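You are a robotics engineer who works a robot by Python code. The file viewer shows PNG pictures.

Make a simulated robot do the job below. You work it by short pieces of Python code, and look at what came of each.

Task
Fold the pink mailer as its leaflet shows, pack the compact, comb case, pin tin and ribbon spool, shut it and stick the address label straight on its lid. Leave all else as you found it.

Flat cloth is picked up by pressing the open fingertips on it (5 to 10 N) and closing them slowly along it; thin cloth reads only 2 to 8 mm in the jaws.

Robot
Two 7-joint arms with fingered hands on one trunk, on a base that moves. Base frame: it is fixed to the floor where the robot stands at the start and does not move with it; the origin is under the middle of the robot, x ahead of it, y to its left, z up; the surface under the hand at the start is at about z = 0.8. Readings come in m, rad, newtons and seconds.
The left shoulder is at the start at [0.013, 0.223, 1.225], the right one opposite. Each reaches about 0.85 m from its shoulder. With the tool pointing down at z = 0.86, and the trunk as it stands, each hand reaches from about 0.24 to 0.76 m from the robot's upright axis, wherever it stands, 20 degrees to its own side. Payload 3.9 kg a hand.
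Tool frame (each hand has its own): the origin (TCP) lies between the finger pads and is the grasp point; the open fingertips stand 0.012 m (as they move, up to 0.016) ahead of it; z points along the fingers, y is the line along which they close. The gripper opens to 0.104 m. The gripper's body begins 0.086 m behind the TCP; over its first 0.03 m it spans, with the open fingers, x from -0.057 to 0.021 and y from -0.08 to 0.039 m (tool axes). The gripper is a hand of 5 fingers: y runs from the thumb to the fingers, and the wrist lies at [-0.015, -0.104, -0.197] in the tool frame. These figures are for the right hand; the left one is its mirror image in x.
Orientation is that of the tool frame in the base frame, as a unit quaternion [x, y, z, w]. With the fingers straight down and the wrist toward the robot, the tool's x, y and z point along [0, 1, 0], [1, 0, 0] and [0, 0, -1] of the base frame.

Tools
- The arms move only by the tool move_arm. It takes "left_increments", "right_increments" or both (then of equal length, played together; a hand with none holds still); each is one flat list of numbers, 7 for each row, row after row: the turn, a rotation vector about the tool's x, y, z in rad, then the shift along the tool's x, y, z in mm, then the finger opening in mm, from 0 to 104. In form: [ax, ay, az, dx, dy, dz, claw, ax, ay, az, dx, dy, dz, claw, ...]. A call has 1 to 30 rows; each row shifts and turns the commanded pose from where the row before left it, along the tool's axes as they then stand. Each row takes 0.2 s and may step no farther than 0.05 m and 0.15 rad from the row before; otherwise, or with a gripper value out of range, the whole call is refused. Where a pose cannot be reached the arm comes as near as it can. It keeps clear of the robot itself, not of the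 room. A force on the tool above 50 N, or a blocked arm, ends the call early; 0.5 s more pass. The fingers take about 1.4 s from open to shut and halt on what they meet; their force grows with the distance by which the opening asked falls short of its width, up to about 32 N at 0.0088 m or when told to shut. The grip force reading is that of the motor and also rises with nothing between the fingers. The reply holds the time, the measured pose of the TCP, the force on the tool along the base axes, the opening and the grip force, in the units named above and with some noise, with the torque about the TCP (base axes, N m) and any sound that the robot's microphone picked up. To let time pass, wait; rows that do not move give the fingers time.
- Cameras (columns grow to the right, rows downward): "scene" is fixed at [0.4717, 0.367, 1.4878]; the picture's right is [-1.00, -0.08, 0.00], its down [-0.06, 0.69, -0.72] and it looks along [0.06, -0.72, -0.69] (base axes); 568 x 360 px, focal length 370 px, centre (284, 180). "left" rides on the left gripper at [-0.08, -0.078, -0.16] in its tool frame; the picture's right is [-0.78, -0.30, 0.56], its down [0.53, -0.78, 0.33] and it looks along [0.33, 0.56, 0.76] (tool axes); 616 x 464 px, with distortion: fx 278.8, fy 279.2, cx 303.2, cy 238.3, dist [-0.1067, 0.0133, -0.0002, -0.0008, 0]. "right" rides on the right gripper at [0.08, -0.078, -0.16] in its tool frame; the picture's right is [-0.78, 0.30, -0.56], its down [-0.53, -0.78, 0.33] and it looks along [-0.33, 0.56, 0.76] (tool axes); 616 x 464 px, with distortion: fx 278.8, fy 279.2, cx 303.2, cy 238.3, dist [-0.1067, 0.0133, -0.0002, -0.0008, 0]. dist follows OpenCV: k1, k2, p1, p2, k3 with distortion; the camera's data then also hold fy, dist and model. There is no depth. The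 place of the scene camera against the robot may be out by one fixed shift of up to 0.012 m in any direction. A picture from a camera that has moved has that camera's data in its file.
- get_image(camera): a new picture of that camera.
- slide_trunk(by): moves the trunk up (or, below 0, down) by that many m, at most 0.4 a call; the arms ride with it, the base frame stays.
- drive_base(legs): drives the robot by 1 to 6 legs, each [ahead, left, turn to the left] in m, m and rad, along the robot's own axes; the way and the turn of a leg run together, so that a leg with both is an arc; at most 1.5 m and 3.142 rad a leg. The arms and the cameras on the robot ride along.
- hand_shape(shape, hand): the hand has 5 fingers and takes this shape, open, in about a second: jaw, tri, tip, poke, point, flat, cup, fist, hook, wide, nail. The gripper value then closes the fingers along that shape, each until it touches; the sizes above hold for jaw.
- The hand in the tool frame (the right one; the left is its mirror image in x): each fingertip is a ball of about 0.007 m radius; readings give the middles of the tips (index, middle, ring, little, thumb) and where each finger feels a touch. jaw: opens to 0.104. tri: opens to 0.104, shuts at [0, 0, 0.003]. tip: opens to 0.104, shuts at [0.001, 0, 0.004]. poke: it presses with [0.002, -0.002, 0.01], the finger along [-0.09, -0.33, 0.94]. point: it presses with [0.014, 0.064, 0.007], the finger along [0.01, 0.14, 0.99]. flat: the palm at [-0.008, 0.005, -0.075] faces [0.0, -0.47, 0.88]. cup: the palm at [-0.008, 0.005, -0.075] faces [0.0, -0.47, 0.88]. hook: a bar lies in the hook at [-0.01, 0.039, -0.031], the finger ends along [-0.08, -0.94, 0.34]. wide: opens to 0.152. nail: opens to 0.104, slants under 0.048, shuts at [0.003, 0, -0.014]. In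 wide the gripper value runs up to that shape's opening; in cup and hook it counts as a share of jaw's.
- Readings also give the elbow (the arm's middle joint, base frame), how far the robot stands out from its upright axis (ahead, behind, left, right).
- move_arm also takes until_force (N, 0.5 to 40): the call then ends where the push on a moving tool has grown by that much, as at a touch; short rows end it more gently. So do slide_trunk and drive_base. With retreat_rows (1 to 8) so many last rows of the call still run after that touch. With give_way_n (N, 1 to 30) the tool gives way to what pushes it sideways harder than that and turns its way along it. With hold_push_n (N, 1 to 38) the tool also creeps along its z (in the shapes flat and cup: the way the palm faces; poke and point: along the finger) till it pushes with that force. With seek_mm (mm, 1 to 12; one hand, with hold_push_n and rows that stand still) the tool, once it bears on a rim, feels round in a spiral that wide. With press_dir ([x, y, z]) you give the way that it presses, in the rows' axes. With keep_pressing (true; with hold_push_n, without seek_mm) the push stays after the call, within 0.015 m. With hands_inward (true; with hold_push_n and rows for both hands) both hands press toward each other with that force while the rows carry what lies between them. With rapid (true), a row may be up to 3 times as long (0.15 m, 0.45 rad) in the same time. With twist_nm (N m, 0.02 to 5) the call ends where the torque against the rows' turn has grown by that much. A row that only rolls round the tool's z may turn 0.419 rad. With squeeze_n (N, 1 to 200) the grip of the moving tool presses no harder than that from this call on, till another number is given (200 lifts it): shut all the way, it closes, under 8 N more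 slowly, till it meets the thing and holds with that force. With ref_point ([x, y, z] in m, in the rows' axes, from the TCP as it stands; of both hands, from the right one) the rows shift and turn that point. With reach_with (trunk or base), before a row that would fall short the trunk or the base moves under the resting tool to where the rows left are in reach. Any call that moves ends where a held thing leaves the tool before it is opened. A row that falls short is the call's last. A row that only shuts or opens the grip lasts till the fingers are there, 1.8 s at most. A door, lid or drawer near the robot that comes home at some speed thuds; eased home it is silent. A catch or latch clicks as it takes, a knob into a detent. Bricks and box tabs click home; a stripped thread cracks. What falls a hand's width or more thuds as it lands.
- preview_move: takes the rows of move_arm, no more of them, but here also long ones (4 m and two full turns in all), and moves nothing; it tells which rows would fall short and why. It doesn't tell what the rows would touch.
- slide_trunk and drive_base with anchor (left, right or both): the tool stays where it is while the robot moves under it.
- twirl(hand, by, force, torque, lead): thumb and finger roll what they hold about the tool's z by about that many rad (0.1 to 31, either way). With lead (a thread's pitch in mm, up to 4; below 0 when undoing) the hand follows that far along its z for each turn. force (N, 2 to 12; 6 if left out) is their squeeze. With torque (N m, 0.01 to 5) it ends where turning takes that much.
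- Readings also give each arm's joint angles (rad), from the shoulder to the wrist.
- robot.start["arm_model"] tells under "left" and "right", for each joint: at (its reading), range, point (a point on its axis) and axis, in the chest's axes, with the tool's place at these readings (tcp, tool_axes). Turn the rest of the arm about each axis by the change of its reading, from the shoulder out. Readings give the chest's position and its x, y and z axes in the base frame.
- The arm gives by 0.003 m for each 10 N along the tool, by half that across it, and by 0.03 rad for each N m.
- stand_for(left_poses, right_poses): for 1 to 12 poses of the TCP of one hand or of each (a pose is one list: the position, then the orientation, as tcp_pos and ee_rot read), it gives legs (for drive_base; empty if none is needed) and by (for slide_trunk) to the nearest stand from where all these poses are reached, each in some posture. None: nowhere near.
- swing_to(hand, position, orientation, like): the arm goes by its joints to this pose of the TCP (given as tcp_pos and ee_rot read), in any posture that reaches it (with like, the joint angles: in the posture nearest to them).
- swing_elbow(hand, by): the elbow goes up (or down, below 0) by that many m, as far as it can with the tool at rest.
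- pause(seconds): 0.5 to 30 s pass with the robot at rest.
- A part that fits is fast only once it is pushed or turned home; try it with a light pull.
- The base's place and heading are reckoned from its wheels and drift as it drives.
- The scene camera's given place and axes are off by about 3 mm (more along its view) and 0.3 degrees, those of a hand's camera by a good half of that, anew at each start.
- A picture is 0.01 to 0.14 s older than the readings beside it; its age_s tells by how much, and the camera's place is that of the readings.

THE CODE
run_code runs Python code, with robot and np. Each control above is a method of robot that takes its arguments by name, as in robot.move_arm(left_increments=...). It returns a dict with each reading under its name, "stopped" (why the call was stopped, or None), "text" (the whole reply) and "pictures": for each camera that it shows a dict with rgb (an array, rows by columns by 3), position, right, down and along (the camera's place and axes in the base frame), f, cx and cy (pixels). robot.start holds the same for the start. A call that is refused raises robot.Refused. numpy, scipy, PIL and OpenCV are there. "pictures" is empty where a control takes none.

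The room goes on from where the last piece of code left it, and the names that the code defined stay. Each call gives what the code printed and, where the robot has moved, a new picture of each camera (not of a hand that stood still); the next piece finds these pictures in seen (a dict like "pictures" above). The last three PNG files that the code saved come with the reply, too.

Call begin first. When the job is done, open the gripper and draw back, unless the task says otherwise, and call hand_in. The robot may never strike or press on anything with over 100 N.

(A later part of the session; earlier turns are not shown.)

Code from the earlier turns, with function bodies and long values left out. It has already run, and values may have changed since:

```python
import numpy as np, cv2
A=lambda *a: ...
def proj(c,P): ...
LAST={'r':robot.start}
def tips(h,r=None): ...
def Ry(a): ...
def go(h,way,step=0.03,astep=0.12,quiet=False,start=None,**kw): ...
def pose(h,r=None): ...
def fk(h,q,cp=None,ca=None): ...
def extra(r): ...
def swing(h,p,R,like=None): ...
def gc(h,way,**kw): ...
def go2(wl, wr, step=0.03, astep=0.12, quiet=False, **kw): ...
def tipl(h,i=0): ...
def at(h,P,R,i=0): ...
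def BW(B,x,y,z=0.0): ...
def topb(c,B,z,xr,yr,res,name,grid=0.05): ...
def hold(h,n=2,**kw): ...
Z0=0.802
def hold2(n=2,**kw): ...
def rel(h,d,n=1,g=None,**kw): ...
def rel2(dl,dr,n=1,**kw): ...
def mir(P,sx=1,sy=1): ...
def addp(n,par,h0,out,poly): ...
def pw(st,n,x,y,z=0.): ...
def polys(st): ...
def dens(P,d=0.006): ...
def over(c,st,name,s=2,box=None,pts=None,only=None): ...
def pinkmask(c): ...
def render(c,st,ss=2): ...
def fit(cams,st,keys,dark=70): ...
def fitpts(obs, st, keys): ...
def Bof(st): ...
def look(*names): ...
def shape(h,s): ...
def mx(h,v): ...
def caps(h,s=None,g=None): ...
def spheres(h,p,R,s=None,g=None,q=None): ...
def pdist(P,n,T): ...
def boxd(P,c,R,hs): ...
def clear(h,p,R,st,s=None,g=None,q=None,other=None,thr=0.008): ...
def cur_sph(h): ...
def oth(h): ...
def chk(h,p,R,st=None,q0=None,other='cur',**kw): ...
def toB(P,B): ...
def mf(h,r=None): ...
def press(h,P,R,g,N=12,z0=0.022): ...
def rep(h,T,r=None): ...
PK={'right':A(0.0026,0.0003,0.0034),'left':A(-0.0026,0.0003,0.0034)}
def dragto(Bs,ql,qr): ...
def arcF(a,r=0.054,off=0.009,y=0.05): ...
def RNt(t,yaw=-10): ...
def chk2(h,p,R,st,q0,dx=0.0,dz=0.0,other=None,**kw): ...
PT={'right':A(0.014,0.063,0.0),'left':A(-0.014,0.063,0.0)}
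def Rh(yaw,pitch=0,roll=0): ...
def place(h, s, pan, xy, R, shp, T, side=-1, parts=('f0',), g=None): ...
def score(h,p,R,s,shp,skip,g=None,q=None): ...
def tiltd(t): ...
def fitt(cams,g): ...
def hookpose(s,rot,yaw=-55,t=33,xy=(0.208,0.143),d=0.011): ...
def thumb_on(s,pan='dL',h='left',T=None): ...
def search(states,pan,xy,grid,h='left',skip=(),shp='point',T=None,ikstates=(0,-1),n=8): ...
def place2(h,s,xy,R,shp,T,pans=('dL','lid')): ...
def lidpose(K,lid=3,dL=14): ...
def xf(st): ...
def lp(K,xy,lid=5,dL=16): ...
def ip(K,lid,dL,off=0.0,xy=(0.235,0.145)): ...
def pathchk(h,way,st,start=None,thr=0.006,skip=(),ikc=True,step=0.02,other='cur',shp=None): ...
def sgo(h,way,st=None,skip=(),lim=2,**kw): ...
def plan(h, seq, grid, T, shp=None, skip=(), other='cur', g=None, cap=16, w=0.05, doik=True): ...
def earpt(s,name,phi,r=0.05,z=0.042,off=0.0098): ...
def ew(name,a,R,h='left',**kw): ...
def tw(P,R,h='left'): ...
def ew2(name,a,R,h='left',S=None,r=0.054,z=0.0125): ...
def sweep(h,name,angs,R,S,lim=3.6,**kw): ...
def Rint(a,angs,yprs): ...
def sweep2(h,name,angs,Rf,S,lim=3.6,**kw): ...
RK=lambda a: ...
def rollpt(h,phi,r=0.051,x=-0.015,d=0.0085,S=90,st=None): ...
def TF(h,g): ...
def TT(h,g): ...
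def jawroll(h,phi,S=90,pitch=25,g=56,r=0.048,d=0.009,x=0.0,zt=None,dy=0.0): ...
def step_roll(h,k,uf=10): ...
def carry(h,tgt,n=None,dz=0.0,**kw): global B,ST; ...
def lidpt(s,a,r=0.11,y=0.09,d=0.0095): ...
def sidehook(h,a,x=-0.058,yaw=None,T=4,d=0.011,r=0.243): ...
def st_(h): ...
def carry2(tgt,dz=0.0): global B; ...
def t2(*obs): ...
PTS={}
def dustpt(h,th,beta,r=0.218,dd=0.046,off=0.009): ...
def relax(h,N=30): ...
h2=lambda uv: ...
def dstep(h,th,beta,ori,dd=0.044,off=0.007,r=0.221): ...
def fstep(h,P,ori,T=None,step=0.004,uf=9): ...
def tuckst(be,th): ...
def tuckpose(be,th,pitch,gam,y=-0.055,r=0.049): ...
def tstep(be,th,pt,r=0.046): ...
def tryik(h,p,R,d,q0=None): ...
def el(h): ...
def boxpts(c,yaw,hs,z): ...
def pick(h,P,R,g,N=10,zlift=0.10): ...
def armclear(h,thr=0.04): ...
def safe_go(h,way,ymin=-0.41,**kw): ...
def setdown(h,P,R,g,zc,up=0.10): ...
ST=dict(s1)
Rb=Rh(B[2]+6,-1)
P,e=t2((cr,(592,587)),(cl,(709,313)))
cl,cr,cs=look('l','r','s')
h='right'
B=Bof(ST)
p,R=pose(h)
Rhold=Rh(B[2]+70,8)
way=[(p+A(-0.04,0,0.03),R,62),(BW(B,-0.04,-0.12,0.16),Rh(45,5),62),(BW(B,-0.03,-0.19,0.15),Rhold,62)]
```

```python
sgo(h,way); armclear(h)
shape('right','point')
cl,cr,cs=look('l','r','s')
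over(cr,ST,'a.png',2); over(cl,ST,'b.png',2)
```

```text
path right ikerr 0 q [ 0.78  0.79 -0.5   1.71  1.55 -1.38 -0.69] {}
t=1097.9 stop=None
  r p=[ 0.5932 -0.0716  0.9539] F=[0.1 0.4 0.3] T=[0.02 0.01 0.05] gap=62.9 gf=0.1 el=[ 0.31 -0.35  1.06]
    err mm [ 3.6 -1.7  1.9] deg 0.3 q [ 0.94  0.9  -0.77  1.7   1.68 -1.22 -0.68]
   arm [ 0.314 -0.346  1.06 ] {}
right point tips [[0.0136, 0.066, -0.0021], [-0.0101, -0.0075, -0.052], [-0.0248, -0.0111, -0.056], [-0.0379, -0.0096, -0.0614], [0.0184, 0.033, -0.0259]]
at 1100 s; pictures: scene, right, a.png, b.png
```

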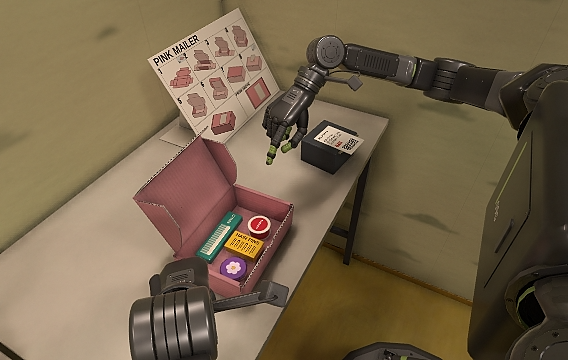

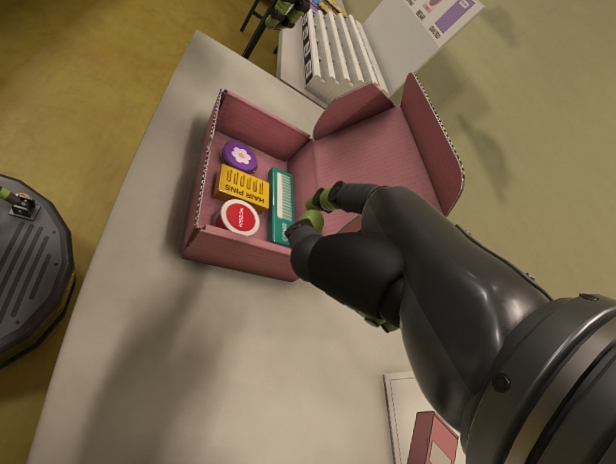

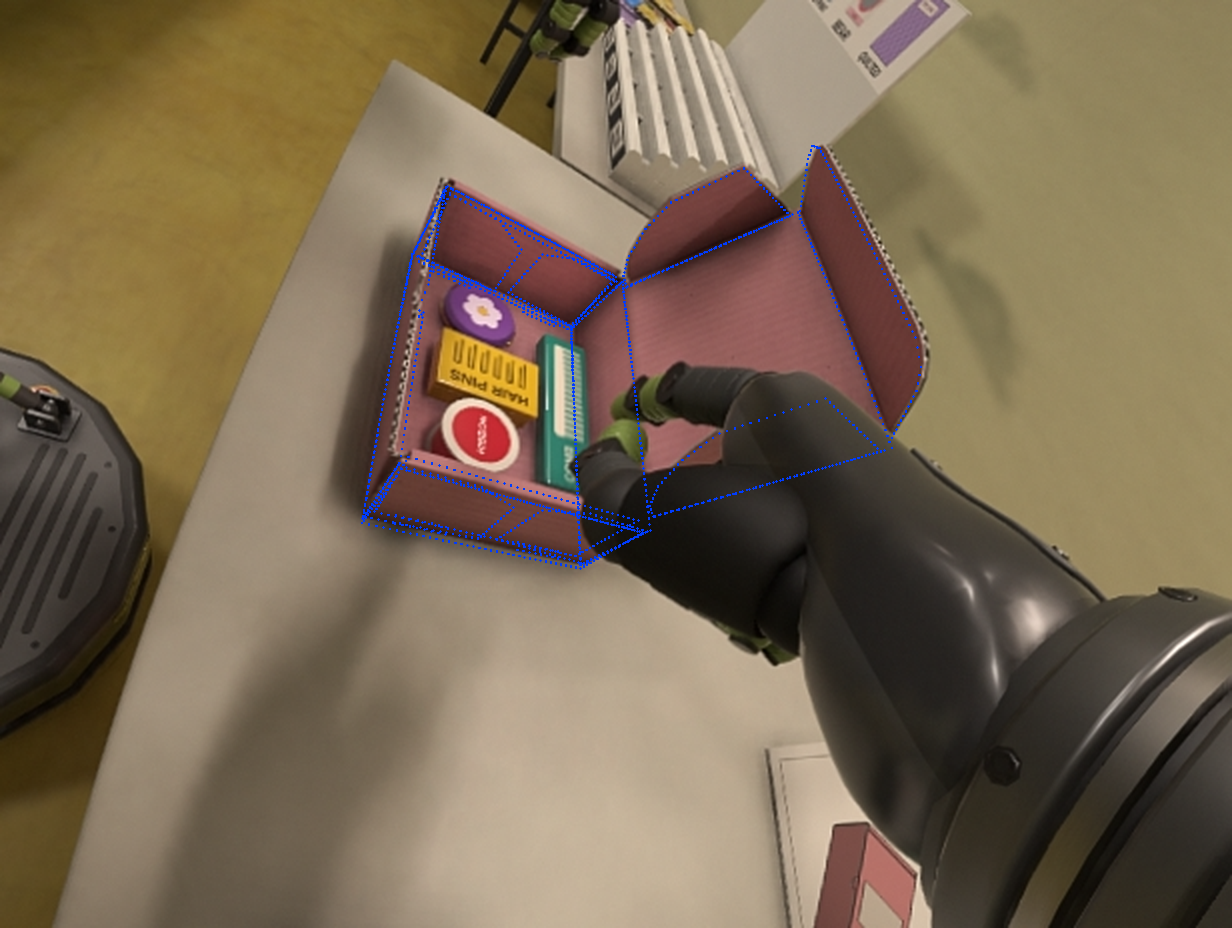

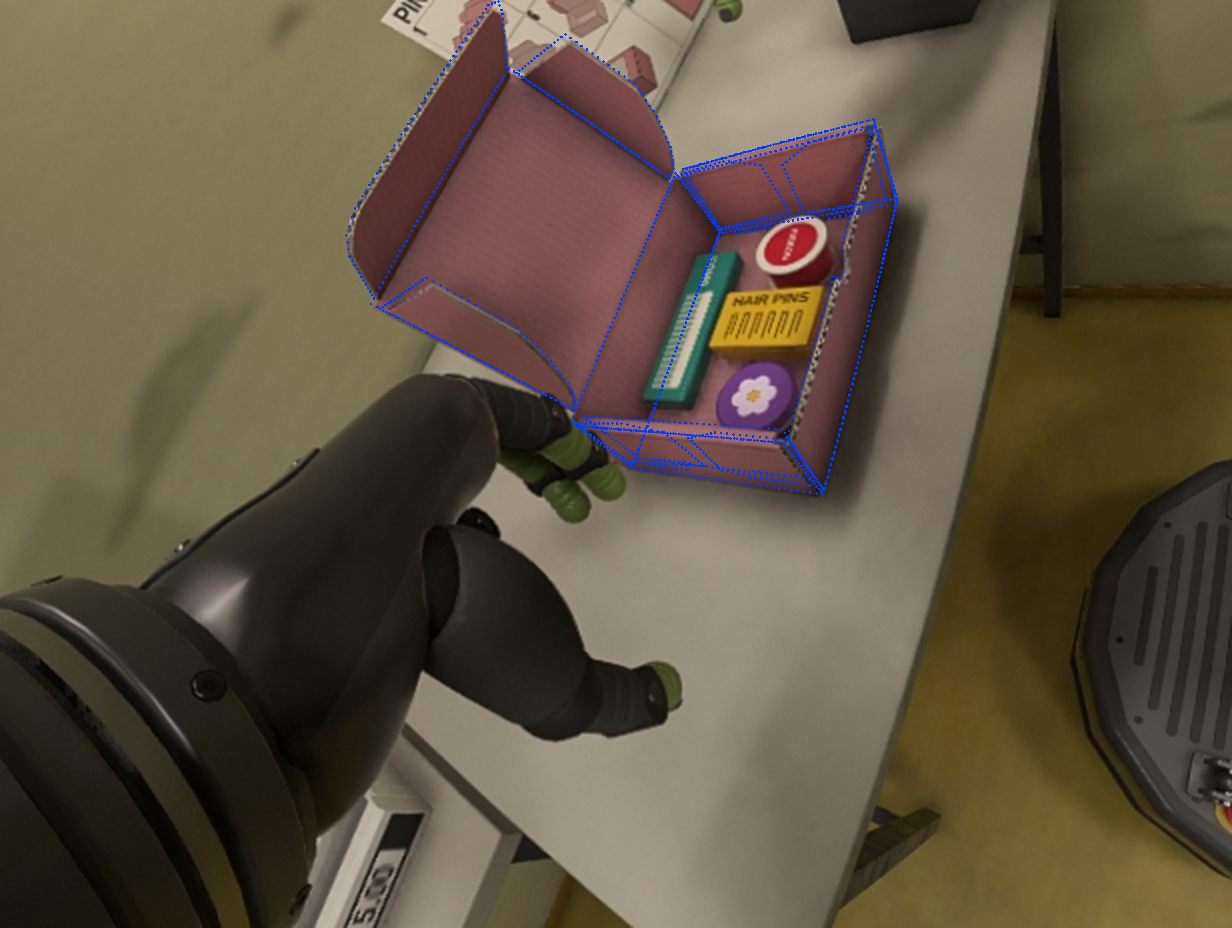

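```python
ST.update(x=0.613,y=0.1225,yaw=2.0); B=Bof(ST)
PT['right']=tipl('right',0); print(PT)
Rhold=Rh(B[2]+70,10)
sgo(h,[(BW(B,-0.01,-0.1135,0.10)-Rhold@PT[h],Rhold,104),(BW(B,-0.01,-0.1135,0.083)-Rhold@PT[h],Rhold,104)],step=0.012,quiet=True,until_force=3)
hold(h,2); rep(h,PT[h])
cl,cr,cs=look('l','r','s')
T=tips(h)[:1]
u=proj(cr,T)[0].astype(int); over(cr,None,'a.png',5,box=(u[0]-100,u[1]-80,u[0]+100,u[1]+80),pts=np.vstack([T,BW(B,-0.01,-0.1135,0.0698),BW(B,-0.05,-0.1135,0.0698)]))
u=proj(cl,T)[0].astype(int); over(cl,None,'b.png',5,box=(u[0]-100,max(0,u[1]-60),u[0]+100,u[1]+80),pts=np.vstack([T,BW(B,-0.01,-0.1135,0.0698),BW(B,-0.05,-0.1135,0.0698)]))
u=proj(cs,T)[0].astype(int); over(cs,None,'c.png',7,box=(u[0]-70,max(0,u[1]-50),u[0]+70,u[1]+50),pts=np.vstack([T,BW(B,-0.01,-0.1135,0.0698),BW(B,-0.05,-0.1135,0.0698)]))
```

```text
{'right': array([ 0.0136,  0.066 , -0.0021]), 'left': array([-0.014,  0.063,  0.   ])}
   path right ikerr 0 q [ 0.79  0.84 -0.8   1.6   1.65 -1.07 -0.84] {'f0-SR': (5, 1), 'f0-TR': (5, 1)}
[ -11.5 -110.6   82.8] F [-0.1 -0.   0.1] None
at 1104 s; pictures: scene, right, a.png, b.png, c.png
```

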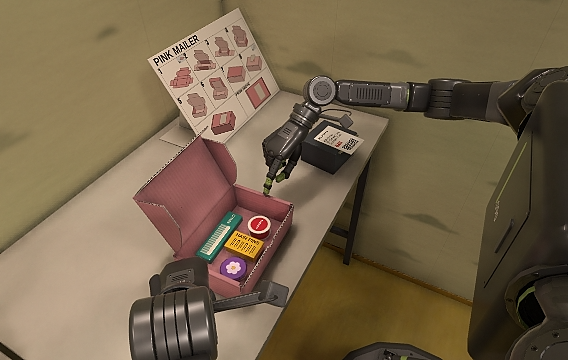

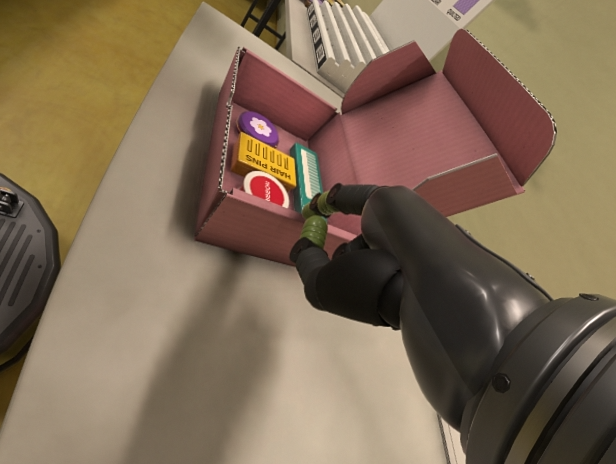

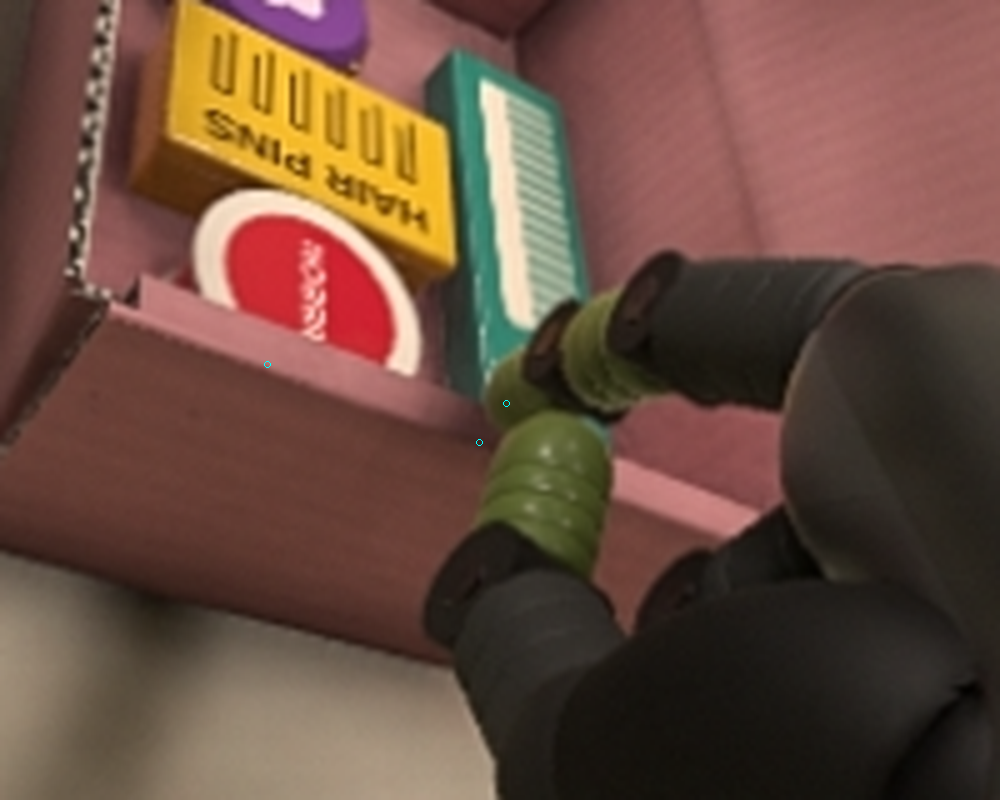

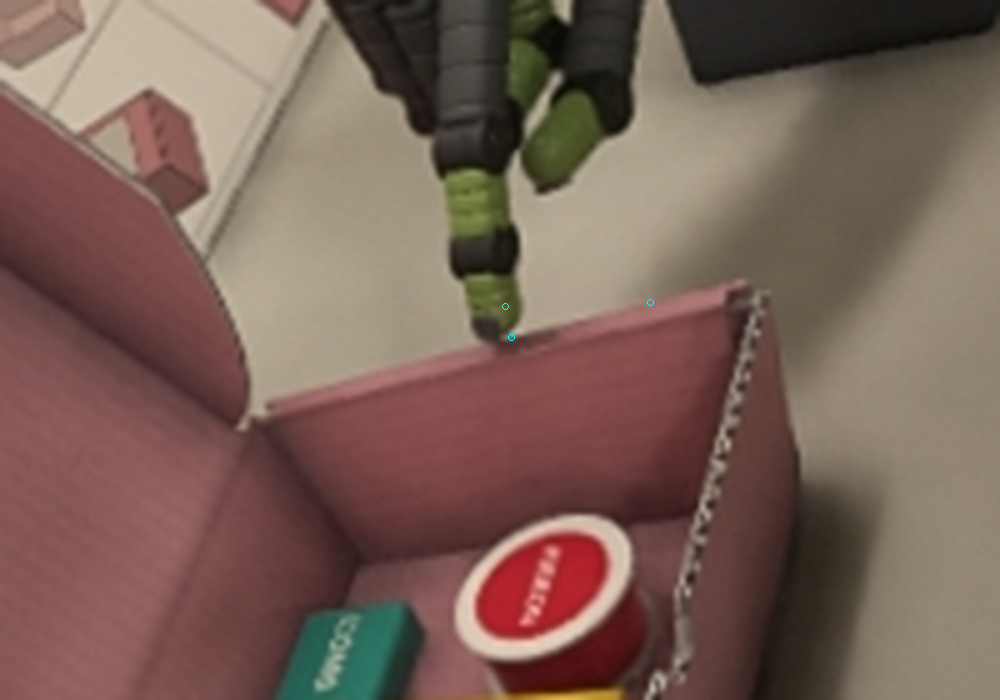

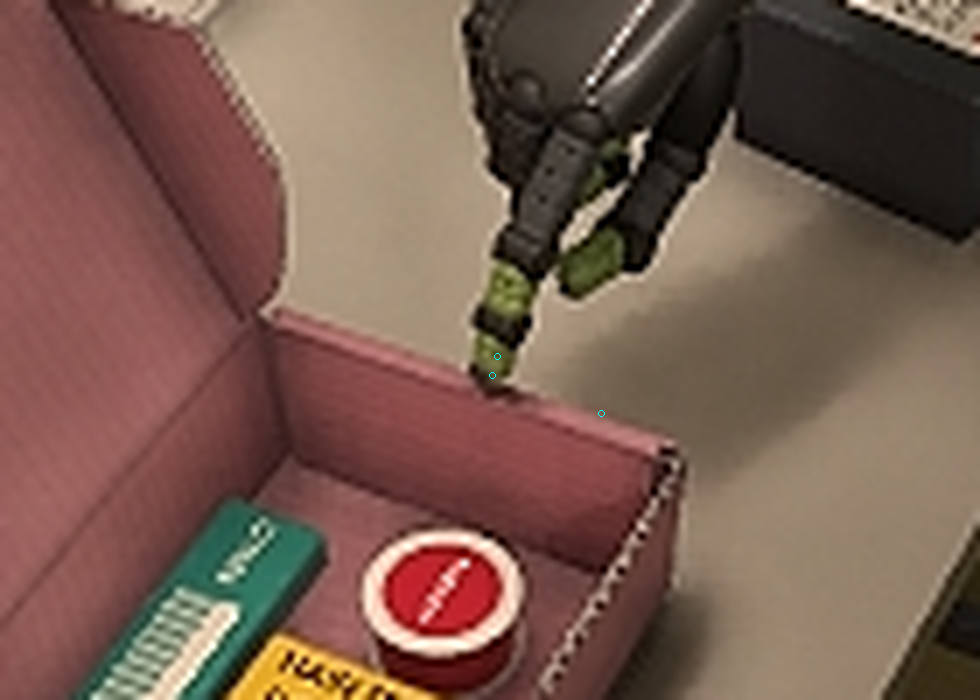

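```python
ST.update(y=0.124); B=Bof(ST)
go(h,[(BW(B,-0.01,-0.1138,0.080)-Rhold@PT[h],Rhold,104)],quiet=True); hold(h,2); rep(h,PT[h])
rel(h,(0,0,-0.010),5,until_force=3); print(LAST['r']['stopped']); hold(h,2); rep(h,PT[h]); print(tipl(h,0))
for i in range(4):
    F=mf(h)
    if F[2]>12: break
    rel(h,A(F[0]*0.0002,F[1]*0.0002,-0.0015),1); hold(h,3); rep(h,PT[h]); print(tipl(h,0))
```

```text
[  -9.2 -114.8   80.7] F [-0.2  0.1  0.1] None
stopped in row 4 (right hand): the force on the tool changed by as much as was asked; the commanded pose now lies on the row's line, as far along as the tool got
[ -10.2 -114.6   76.7] F [-0.1 -0.4  2.2] [(0, [0.0143, 0.0634, 0.005])]
[0.0129 0.0622 0.001 ]
[ -10.4 -113.6   76. ] F [-0.2 -1.2  3.5] [(0, [0.014, 0.0644, 0.0056])]
[0.014  0.0632 0.0003]
[  -9.5 -115.1   75.2] F [ 0.5 -1.1  4.6] [(0, [0.0156, 0.0662, 0.0044])]
[ 0.0138  0.0635 -0.0007]
[ -10.  -114.1   76.8] F [-0.3 -1.   7. ] [(0, [0.0168, 0.0656, 0.0047])]
[0.0144 0.0632 0.0006]
[ -10.9 -115.    75.4] F [-0.8 -1.3  8. ] [(0, [0.0158, 0.0654, 0.0047])]
[ 0.0145  0.0638 -0.0003]
at 1113 s; pictures: scene, right
```

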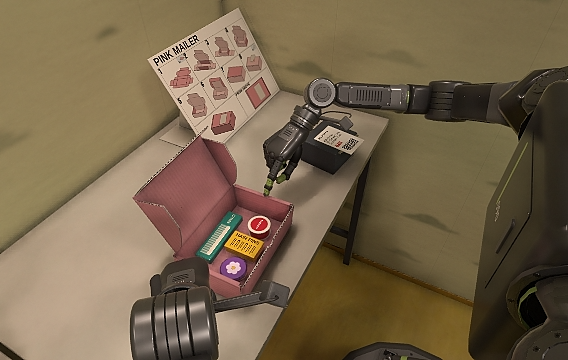

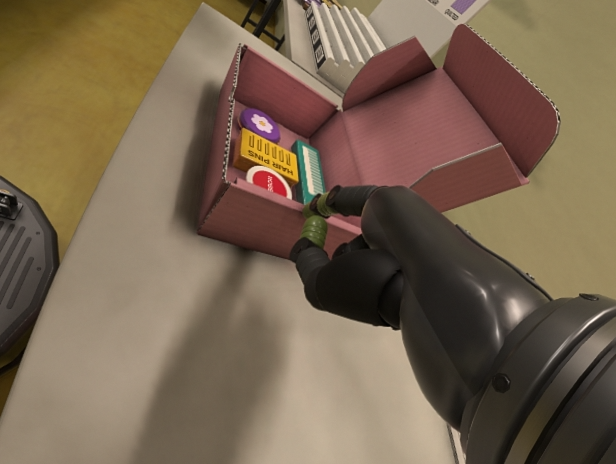

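```python
PT['right']=A(0.014,0.0635,0)
for i in range(4):
    F=mf(h)
    if F[2]>13: break
    rel(h,A(F[0]*0.0002,F[1]*0.0002,-0.002),1); hold(h,3); rep(h,PT[h]); print(tipl(h,0))
def lidst(be,th=70,K=None):
    s=dict(ST); s['K']=float(np.clip(89+be*0.16,85,89)) if K is None else K; s['lid']=be+90-s['K']; s['tuck']=th; return s
def lidpt(be,rad,y,off=0.0087,th=70):
    s=lidst(be,th); return s,pw(s,'lid',0.1435+rad,y,-off)
for gam in (45,60,75):
  for sgn in (1,-1):
    R=Rh(0,0)@Ry(sgn*gam)
    if (R[:,2]@A(0,-1,0))>0: 
        print('gam',sgn*gam)
        for be,pt in ((-35,0),(-25,0),(0,0),(30,0),(55,0)):
            s,P=lidpt(be,0.12,0.083); 
            if be==-35: s=lidst(-25)
            RR=Rh(B[2],pt)@Ry(sgn*gam)
            chk('left',P-RR@PT['left'],RR,s,s='point',thr=0.012)
```

```text
[ -11.7 -116.4   72.8] F [-0.  -1.2  9.5] [(0, [0.0171, 0.0669, 0.0056])]
[0.0135 0.0631 0.0006]
[ -10.1 -116.7   73.8] F [-0.8 -0.5 11.4] [(0, [0.0163, 0.0671, 0.0037])]
[ 0.0142  0.0645 -0.0009]
[ -10.5 -116.3   74.1] F [-1.8 -0.8 14.2] [(0, [0.0169, 0.0673, 0.0053])]
[0.0139 0.0634 0.0003]
gam -45
  p [0.703 0.22  0.954] ik 0.0mm 0.0deg [ 0.86  0.57 -0.7   1.56  1.05 -0.93  0.88] el [0.34 0.51 1.  ] {'f0-lid': 4, 'thumb-lid': -2, 'curl-lid': 11, 'f0-tuck': 9, 'f0-dL': 4, 'thenar-dL': 6, 'curl-dL': 11, 'thumb-dL': -7}
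  p [0.686 0.219 0.966] ik 0.0mm 0.0deg [ 0.84  0.6  -0.68  1.65  1.02 -0.97  0.94] el [0.34 0.52 1.  ] {'f0-lid': -6, 'f0-tuck': 4, 'f0-dL': -6, 'thumb-dL': -8}
  p [0.631 0.218 0.981] ik 0.0mm 0.0deg [ 0.74  0.67 -0.63  1.89  0.96 -1.04  1.07] el [0.31 0.54 0.99] {'f0-lid': -4, 'f0-tuck': 0, 'thumb-tuck': 3, 'f0-dL': -4, 'thumb-dL': 0}
  p [0.57  0.215 0.969] ik 0.0mm 0.0deg [ 0.56  0.72 -0.55  2.12  0.87 -1.08  1.16] el [0.27 0.56 0.97] {'f0-lid': 1, 'thumb-lid': 1, 'f0-tuck': 8, 'thumb-tuck': -4, 'f0-dL': 6, 'thumb-dL': 7}
  p [0.529 0.214 0.937] ik 0.0mm 0.0deg [ 0.35  0.71 -0.47  2.23  0.77 -1.06  1.15] el [0.22 0.56 0.94] {'f0-lid': 1, 'thumb-lid': 5, 'curl-lid': 11, 'thumb-tuck': 5, 'f0-dL': 12, 'thumb-dL': 11}
gam -60
  p [0.703 0.217 0.952] ik 0.0mm 0.0deg [ 0.76  0.58 -0.66  1.5   1.31 -0.72  0.74] el [0.32 0.52 0.98] {'f0-lid': 11, 'thumb-lid': -4, 'curl-lid': 12, 'f0-dL': 11, 'thumb-dL': -9, 'curl-dL': 12}
  p [0.686 0.217 0.964] ik 0.0mm 0.0deg [ 0.73  0.61 -0.64  1.59  1.26 -0.74  0.82] el [0.31 0.53 0.98] {'f0-lid': -7, 'f0-tuck': 10, 'f0-dL': -5, 'thumb-dL': -7}
  p [0.631 0.215 0.979] ik 0.0mm 0.0deg [ 0.6   0.68 -0.55  1.85  1.14 -0.79  0.99] el [0.28 0.55 0.97] {'f0-lid': -3, 'f0-tuck': 8, 'thumb-tuck': 8, 'f0-dL': -3, 'thumb-dL': -5}
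  p [0.57  0.213 0.967] ik 0.0mm 0.0deg [ 0.39  0.71 -0.44  2.06  1.03 -0.82  1.07] el [0.23 0.56 0.95] {'f0-lid': 1, 'thumb-lid': 0, 'f0-tuck': 10, 'thumb-tuck': -7, 'f0-dL': 3, 'thumb-dL': 3}
  p [0.529 0.211 0.935] ik 0.0mm 0.0deg [ 0.18  0.68 -0.36  2.15  0.96 -0.79  1.01] el [0.18 0.55 0.93] {'f0-lid': 1, 'thumb-lid': 0, 'thumb-tuck': 1, 'f0-dL': 8, 'thumb-dL': 6}
gam -75
  p [0.703 0.214 0.951] ik 0.0mm 0.0deg [ 0.66  0.53 -0.58  1.4   1.67 -0.6   0.45] el [0.31 0.51 0.96] {'thumb-lid': -5, 'curl-lid': 10, 'thumb-dL': -6, 'curl-dL': 10}
  p [0.686 0.213 0.962] ik 0.0mm 0.0deg [ 0.64  0.58 -0.6   1.51  1.63 -0.57  0.56] el [0.3  0.52 0.96] {'f0-lid': -5, 'f0-dL': -5, 'thumb-dL': -4, 'curl-dL': 12}
  p [0.631 0.211 0.977] ik 0.0mm 0.0deg [ 0.52  0.7  -0.58  1.77  1.46 -0.52  0.79] el [0.26 0.55 0.96] {'f0-lid': -3, 'f0-dL': -3, 'thumb-dL': -3}
  p [0.57  0.209 0.966] ik 0.0mm 0.0deg [ 0.3   0.73 -0.47  1.98  1.32 -0.51  0.89] el [0.21 0.56 0.94] {'f0-lid': 0, 'thumb-lid': 3, 'thumb-tuck': -5, 'f0-dL': 0, 'thumb-dL': 0}
  p [0.529 0.208 0.933] ik 0.0mm 0.0deg [ 0.13  0.74 -0.44  2.04  1.31 -0.45  0.81] el [0.17 0.56 0.94] {'f0-lid': 1, 'thumb-lid': -4, 'thumb-tuck': -1, 'f0-dL': 3, 'thumb-dL': 2}
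at 1117 s; pictures: scene
```

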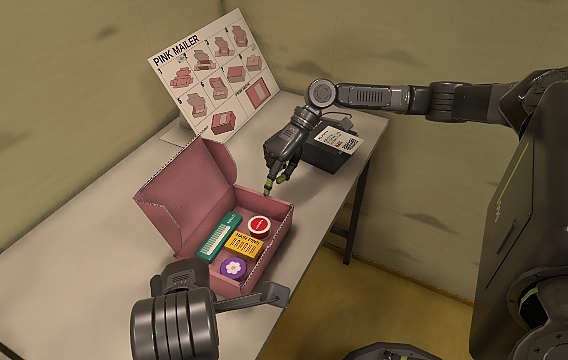

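```python
cl,cr,cs=look('l','r','s')
T=tips(h)[:1]
u=proj(cr,T)[0].astype(int); over(cr,None,'a.png',5,box=(u[0]-100,u[1]-80,u[0]+100,u[1]+80),pts=np.vstack([T,BW(B,-0.01,-0.1125,0.0698),BW(B,-0.05,-0.1125,0.0698)]))
u=proj(cl,T)[0].astype(int); over(cl,None,'b.png',5,box=(u[0]-100,max(0,u[1]-60),u[0]+100,u[1]+80),pts=np.vstack([T,BW(B,-0.01,-0.1125,0.0698),BW(B,-0.05,-0.1125,0.0698)]))
TL_=A(0,0.059,0.003)
for gam,yw in ((-60,-15),(-75,-15)):
        print('gam',gam)
        for be,pt in ((-35,0),(-25,0),(0,0),(30,10),(55,20)):
            s,P=lidpt(be,0.115,0.083); 
            if be==-35: s=lidst(-25)
            RR=Rh(B[2]+yw,pt)@Ry(gam)
            chk('left',P-RR@TL_,RR,s,s='tri',g=104,thr=0.012)
```

```text
gam -60
  p [0.707 0.228 0.961] ik 0.0mm 0.0deg [ 0.89  0.52 -0.64  1.21  1.7  -0.97  0.25] el [0.36 0.5  1.  ] {'f0-lid': 9, 'f0-dL': 9}
  p [0.69  0.228 0.973] ik 0.0mm 0.0deg [ 0.87  0.57 -0.65  1.32  1.69 -0.95  0.33] el [0.35 0.52 1.  ] {'f0-lid': -8, 'f1-lid': 1, 'f0-tuck': 3, 'f0-dL': -6, 'f1-dL': 1}
  p [0.638 0.226 0.987] ik 0.0mm 0.0deg [ 0.79  0.71 -0.67  1.6   1.66 -0.87  0.5 ] el [0.31 0.55 1.  ] {'f0-lid': 0, 'f1-lid': 2, 'f0-tuck': 3, 'f0-dL': 0, 'f1-dL': 2}
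  p [0.58  0.224 0.966] ik 0.0mm 0.0deg [ 0.54  0.82 -0.61  1.84  1.68 -0.64  0.36] el [0.25 0.58 0.99] {'f0-lid': 2, 'f1-lid': -1, 'f0-tuck': 11, 'f0-dL': 7, 'f1-dL': 2}
  p [0.543 0.222 0.925] ik 0.0mm 0.0deg [ 0.24  0.76 -0.45  1.9   1.78 -0.55 -0.04] el [0.19 0.57 0.94] {'f0-lid': 5, 'f1-lid': -4, 'f0-dL': 11, 'f1-dL': 1}
gam -75
  p [0.707 0.228 0.961] ik 0.0mm 0.0deg [ 0.81  0.44 -0.49  1.08  1.89 -1.01  0.11] el [0.35 0.48 0.98] {}
  p [0.69  0.228 0.972] ik 0.0mm 0.0deg [ 0.77  0.49 -0.51  1.21  1.89 -0.97  0.19] el [0.34 0.5  0.98] {'f0-lid': -6, 'f1-lid': 3, 'f0-tuck': 9, 'f0-dL': -5, 'f1-dL': 3}
  p [0.638 0.226 0.987] ik 0.0mm 0.0deg [ 0.66  0.63 -0.53  1.5   1.9  -0.87  0.33] el [0.3  0.54 0.97] {'f0-lid': 0, 'f1-lid': 1, 'f0-tuck': 10, 'f0-dL': 1, 'f1-dL': 2}
  p [0.58  0.224 0.965] ik 0.0mm 0.0deg [ 0.4   0.65 -0.41  1.7   1.95 -0.77  0.1 ] el [0.24 0.54 0.94] {'f0-lid': 3, 'f1-lid': -2, 'f0-dL': 6, 'f1-dL': 0}
  p [0.543 0.222 0.925] ik 0.0mm 0.0deg [ 0.18  0.53 -0.25  1.71  2.02 -0.84 -0.27] el [0.19 0.51 0.9 ] {'f0-lid': 5, 'f1-lid': -4, 'f0-dL': 9, 'f1-dL': -1}
at 1117 s; pictures: a.png, b.png
```

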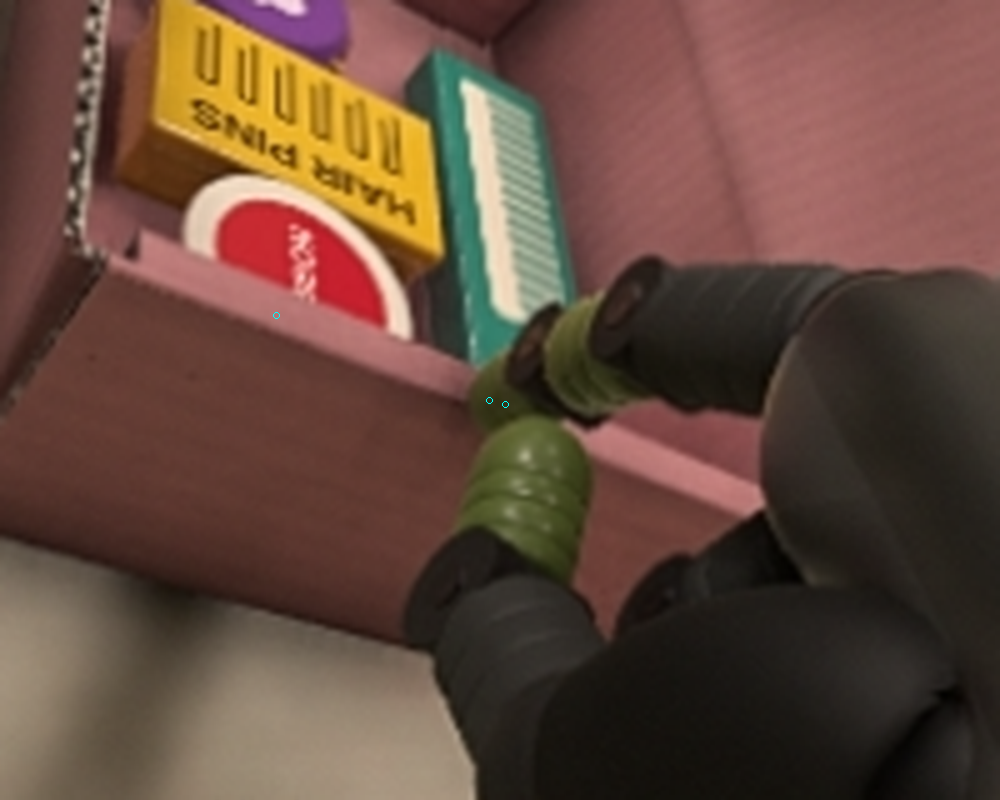

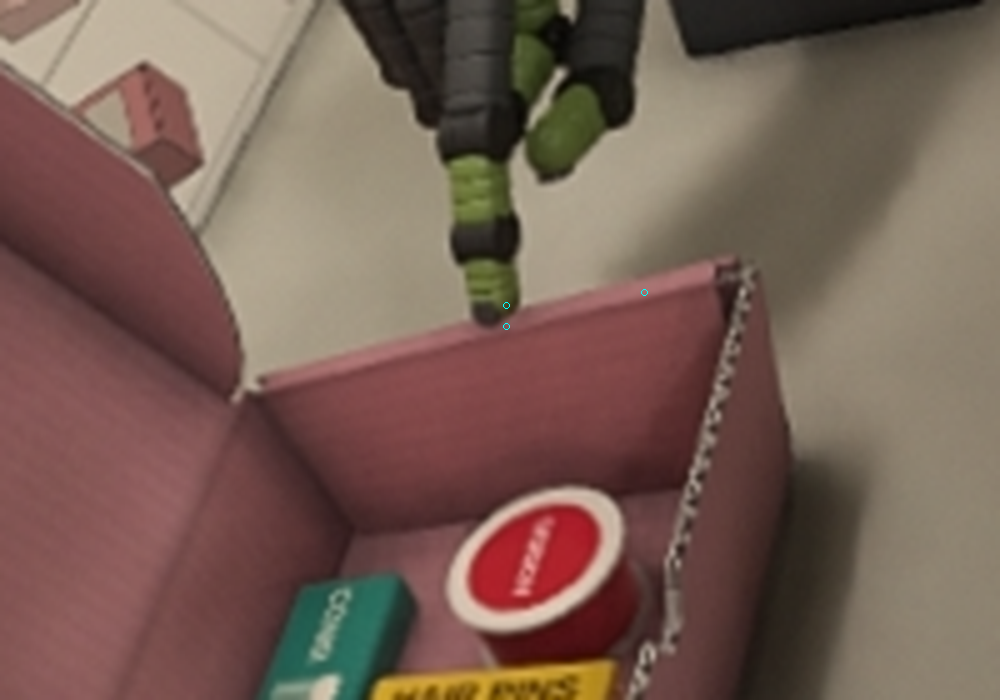

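```python
rel(h,(0,0,0.010),3); hold(h,2); rep(h,PT[h])
go(h,[(BW(B,-0.01,-0.1125,0.079)-Rhold@PT[h],Rhold,104)],quiet=True); hold(h,2); rep(h,PT[h])
e=toB(pose(h)[0]+pose(h)[1]@PT[h],B)
rel(h,(0,-0.1125-e[1],0),1)
rel(h,(0,0.001,-0.014),7,until_force=11); print(bool(LAST['r']['stopped'])); hold(h,3); rep(h,PT[h]); print(tipl(h,0))
hl='left'
def Rpush(be): return Rh(B[2]-15,np.interp(be,[-25,0,30,55],[-5,0,6,12]))@Ry(-60)
s,P=lidpt(-40,0.112,0.083); R=Rpush(-25)
way=[(P-R@TL_+A(-0.04,0.09,0.0),R,104),(P-R@TL_+A(0,0.05,0.0),R,104),(P-R@TL_,R,104)]
pathchk(hl,way,lidst(-25),thr=0.015)
```

```text
[ -11.3 -116.7   76.1] F [0.9 1.4 6.3] [(0, [0.0167, 0.0655, 0.0064])]
[  -9.8 -114.3   75.3] F [-0.4 -1.   2.1] [(0, [0.0148, 0.0616, 0.0065])]
True
[  -9.7 -111.2   70.5] F [ 0.  -0.2  0.4] None
[ 0.0146  0.0641 -0.0001]
   path left ikerr 0 q [ 0.96  0.54 -0.75  1.16  1.75 -0.98  0.31] {'thumb-dL': (11, 2)}
at 1123 s; pictures: scene, right
```

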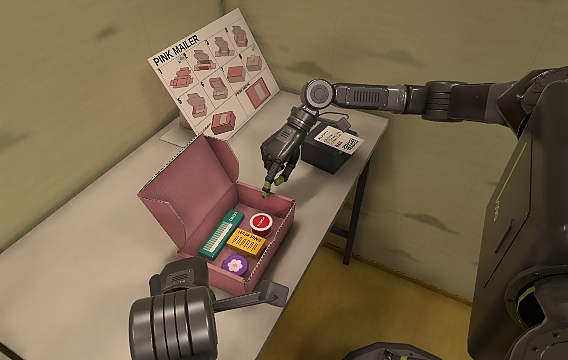

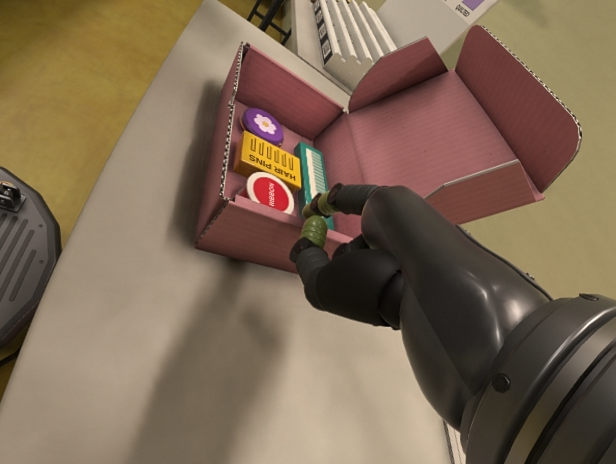

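```python
print(LAST['r']['text'][:1500])
cl,cr,cs=look('l','r','s')
over(cr,ST,'a.png',2); over(cl,ST,'b.png',3,box=(150,0,500,270))
T=tips(h)[:1]
u=proj(cs,T)[0].astype(int); over(cs,None,'c.png',7,box=(u[0]-70,max(0,u[1]-50),u[0]+70,u[1]+50))
```

```text
time_s: 1123.3
left_tcp_pos: [0.6171, 0.1016, 0.9588]
left_ee_rot: [0.98, 0.193, 0.007, 0.044]
left_wrist_force: [0.6, 0.7, 0.0]
left_mean force: [0.2, -0.02, 0.15]
left_wrist_torque: [0.0, 0.0, -0.01]
left_finger_gap: 0.0621
left_gripper_force: 0.0
left_shape: tri
left_fingertips: [[-0.0092, 0.0376, 0.0035], [0.0083, 0.0379, 0.0038], [0.0246, -0.007, -0.0547], [0.0359, -0.0083, -0.0615], [-0.0001, -0.0388, 0.0029]]
left_joint angles: [0.817, 1.136, -0.764, 2.143, 1.306, -1.054, 0.066]
left_elbow: [0.4726, 0.497, 1.0878]
right_tcp_pos: [0.5348, -0.2806, 0.8622]
right_ee_rot: [0.343, 0.936, 0.076, 0.029]
right_wrist_force: [0.6, -0.5, 0.0]
right_mean force: [-0.03, -0.15, 0.35]
right_wrist_torque: [-0.03, 0.0, 0.01]
right_finger_gap: 0.096
right_gripper_force: 0.0
right_shape: point
right_fingertips: [[0.0146, 0.0641, -0.0001], [-0.0103, -0.0065, -0.0572], [-0.0253, -0.0104, -0.0617], [-0.0369, -0.0098, -0.0679], [0.0187, 0.031, -0.0271]]
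right_joint angles: [0.784, 0.812, -0.799, 1.59, 1.609, -1.08, -0.838]
right_elbow: [0.1577, -0.4191, 1.0184]
right joints allow a turn about the tool's z of: [2.269, -2.443]
trunk travel left (down, up): [-0.298, 0.094]
robot x, y, heading: [0.1505, 0.0694, -0.386]
stands out: [0.55, 0.369, 0.592, 0.53]
chest position: [0.1337, 0.0759, 1.1822]
chest axes: [[0.9253, -0.3777, -0.0341], [0.3779, 0.9259, -0.0002], [0.0316, -0.0127, 0.9994]]
at 1123 s; pictures: a.png, b.png, c.png
```

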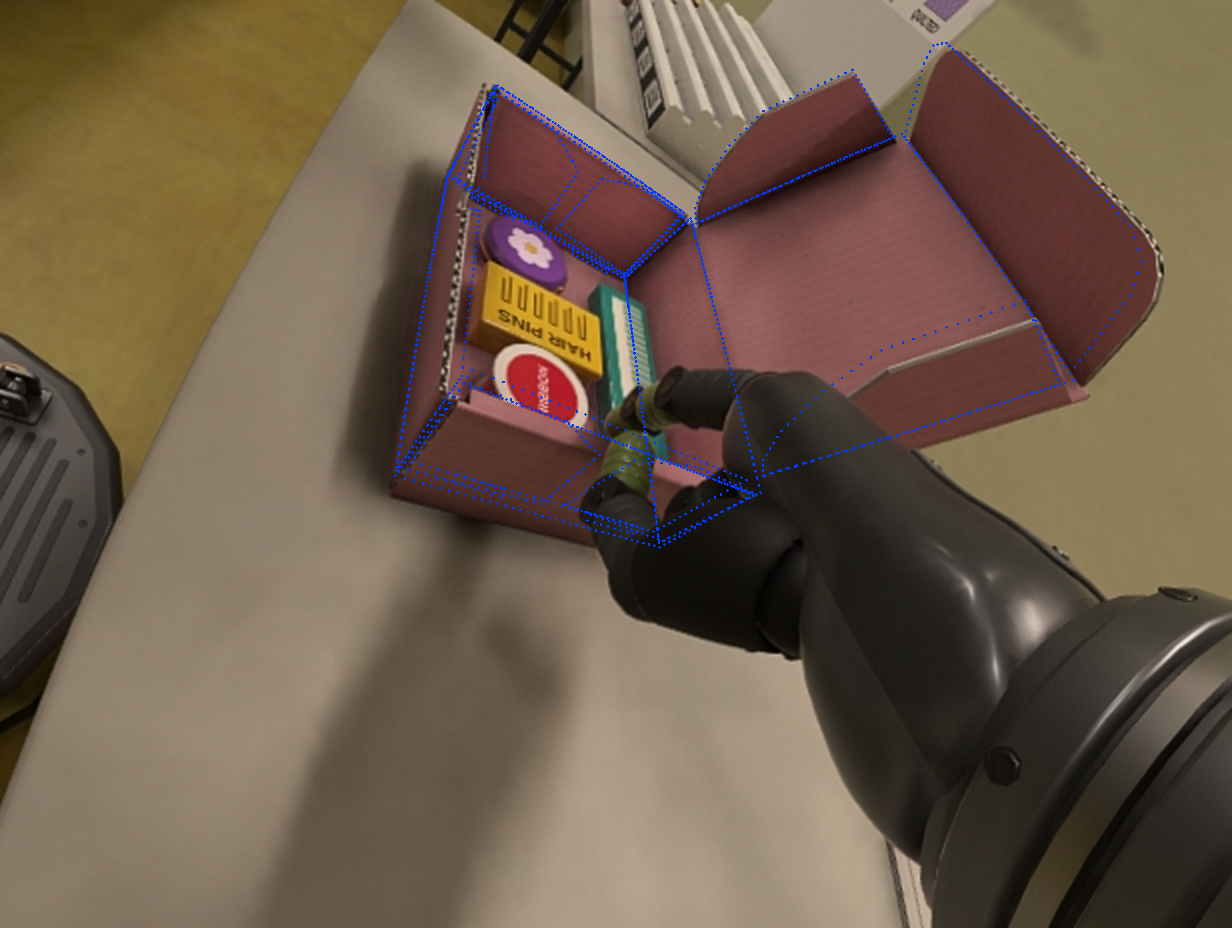

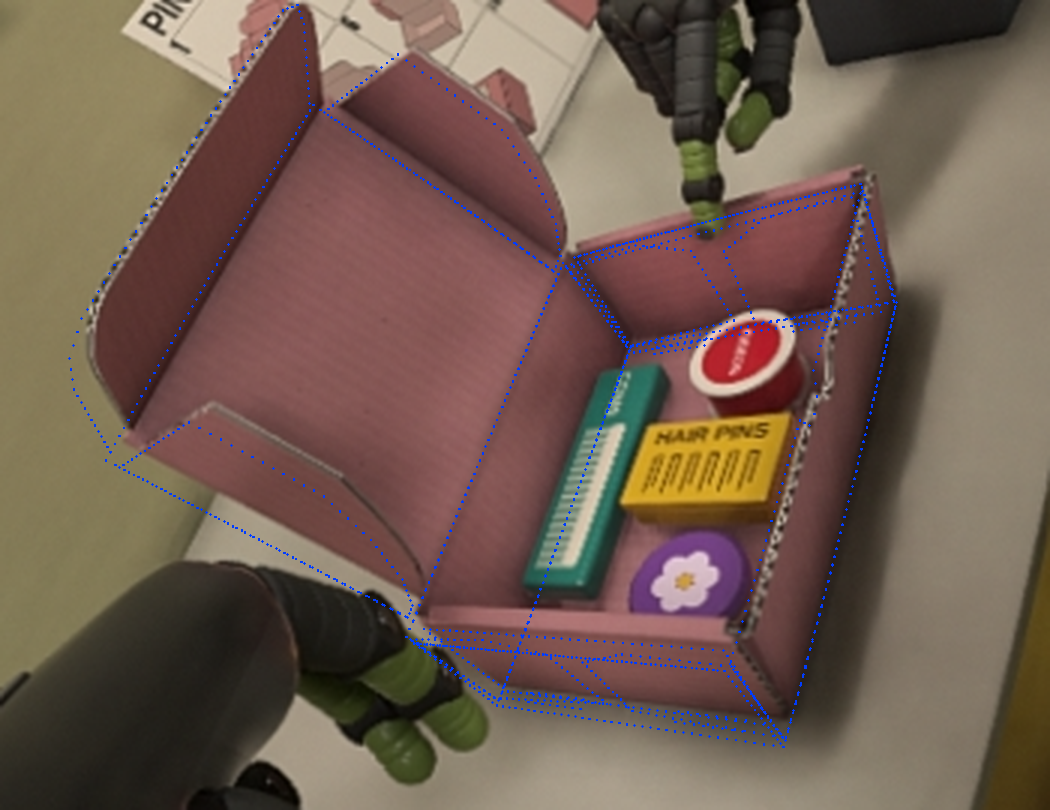

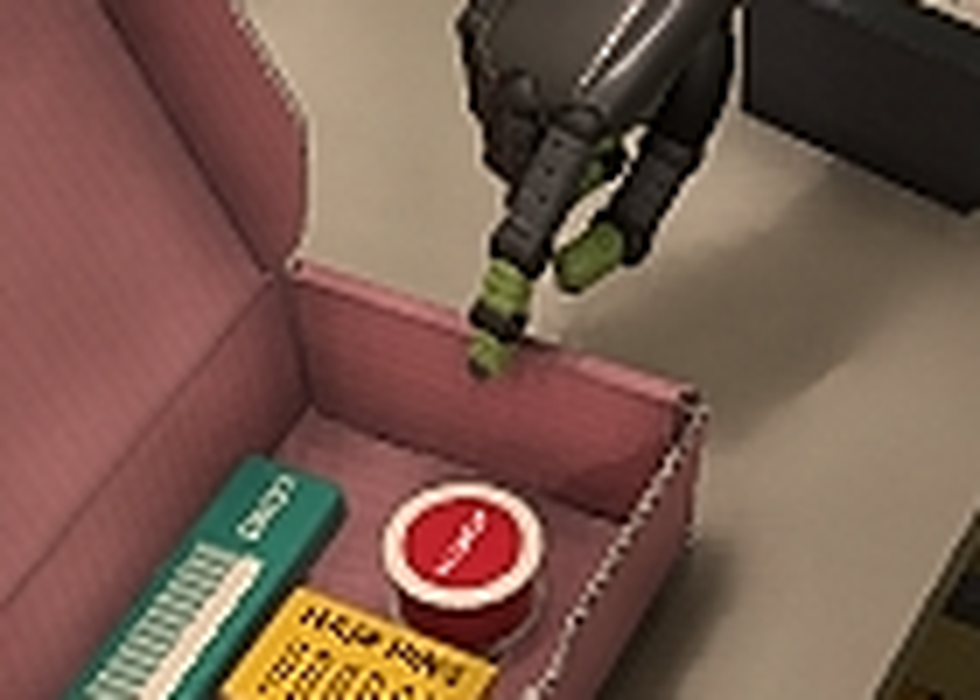

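```python
rel(h,(0,0.003,0.004),1); rel(h,(0,0,0.03),3); rel(h,(-0.04,-0.02,0.01),3); hold(h,2); rep(h,PT[h])
cl,cr,cs=look('l','r','s')
s0=dict(ST); s0['y']-=0.009
s1=fit([cl,cr],s0,['x','y','yaw']); print({k:s1[k] for k in ('x','y','yaw')})
over(cr,s1,'a.png',2); over(cl,s1,'b.png',3,box=(150,0,500,270))
```

```text
[ -50.7 -126.2  112.7] F [ 0.1  0.1 -0. ] None
{'x': 0.612, 'y': 0.1124, 'yaw': 2.6081}
at 1127 s; pictures: scene, right, a.png, b.png
```

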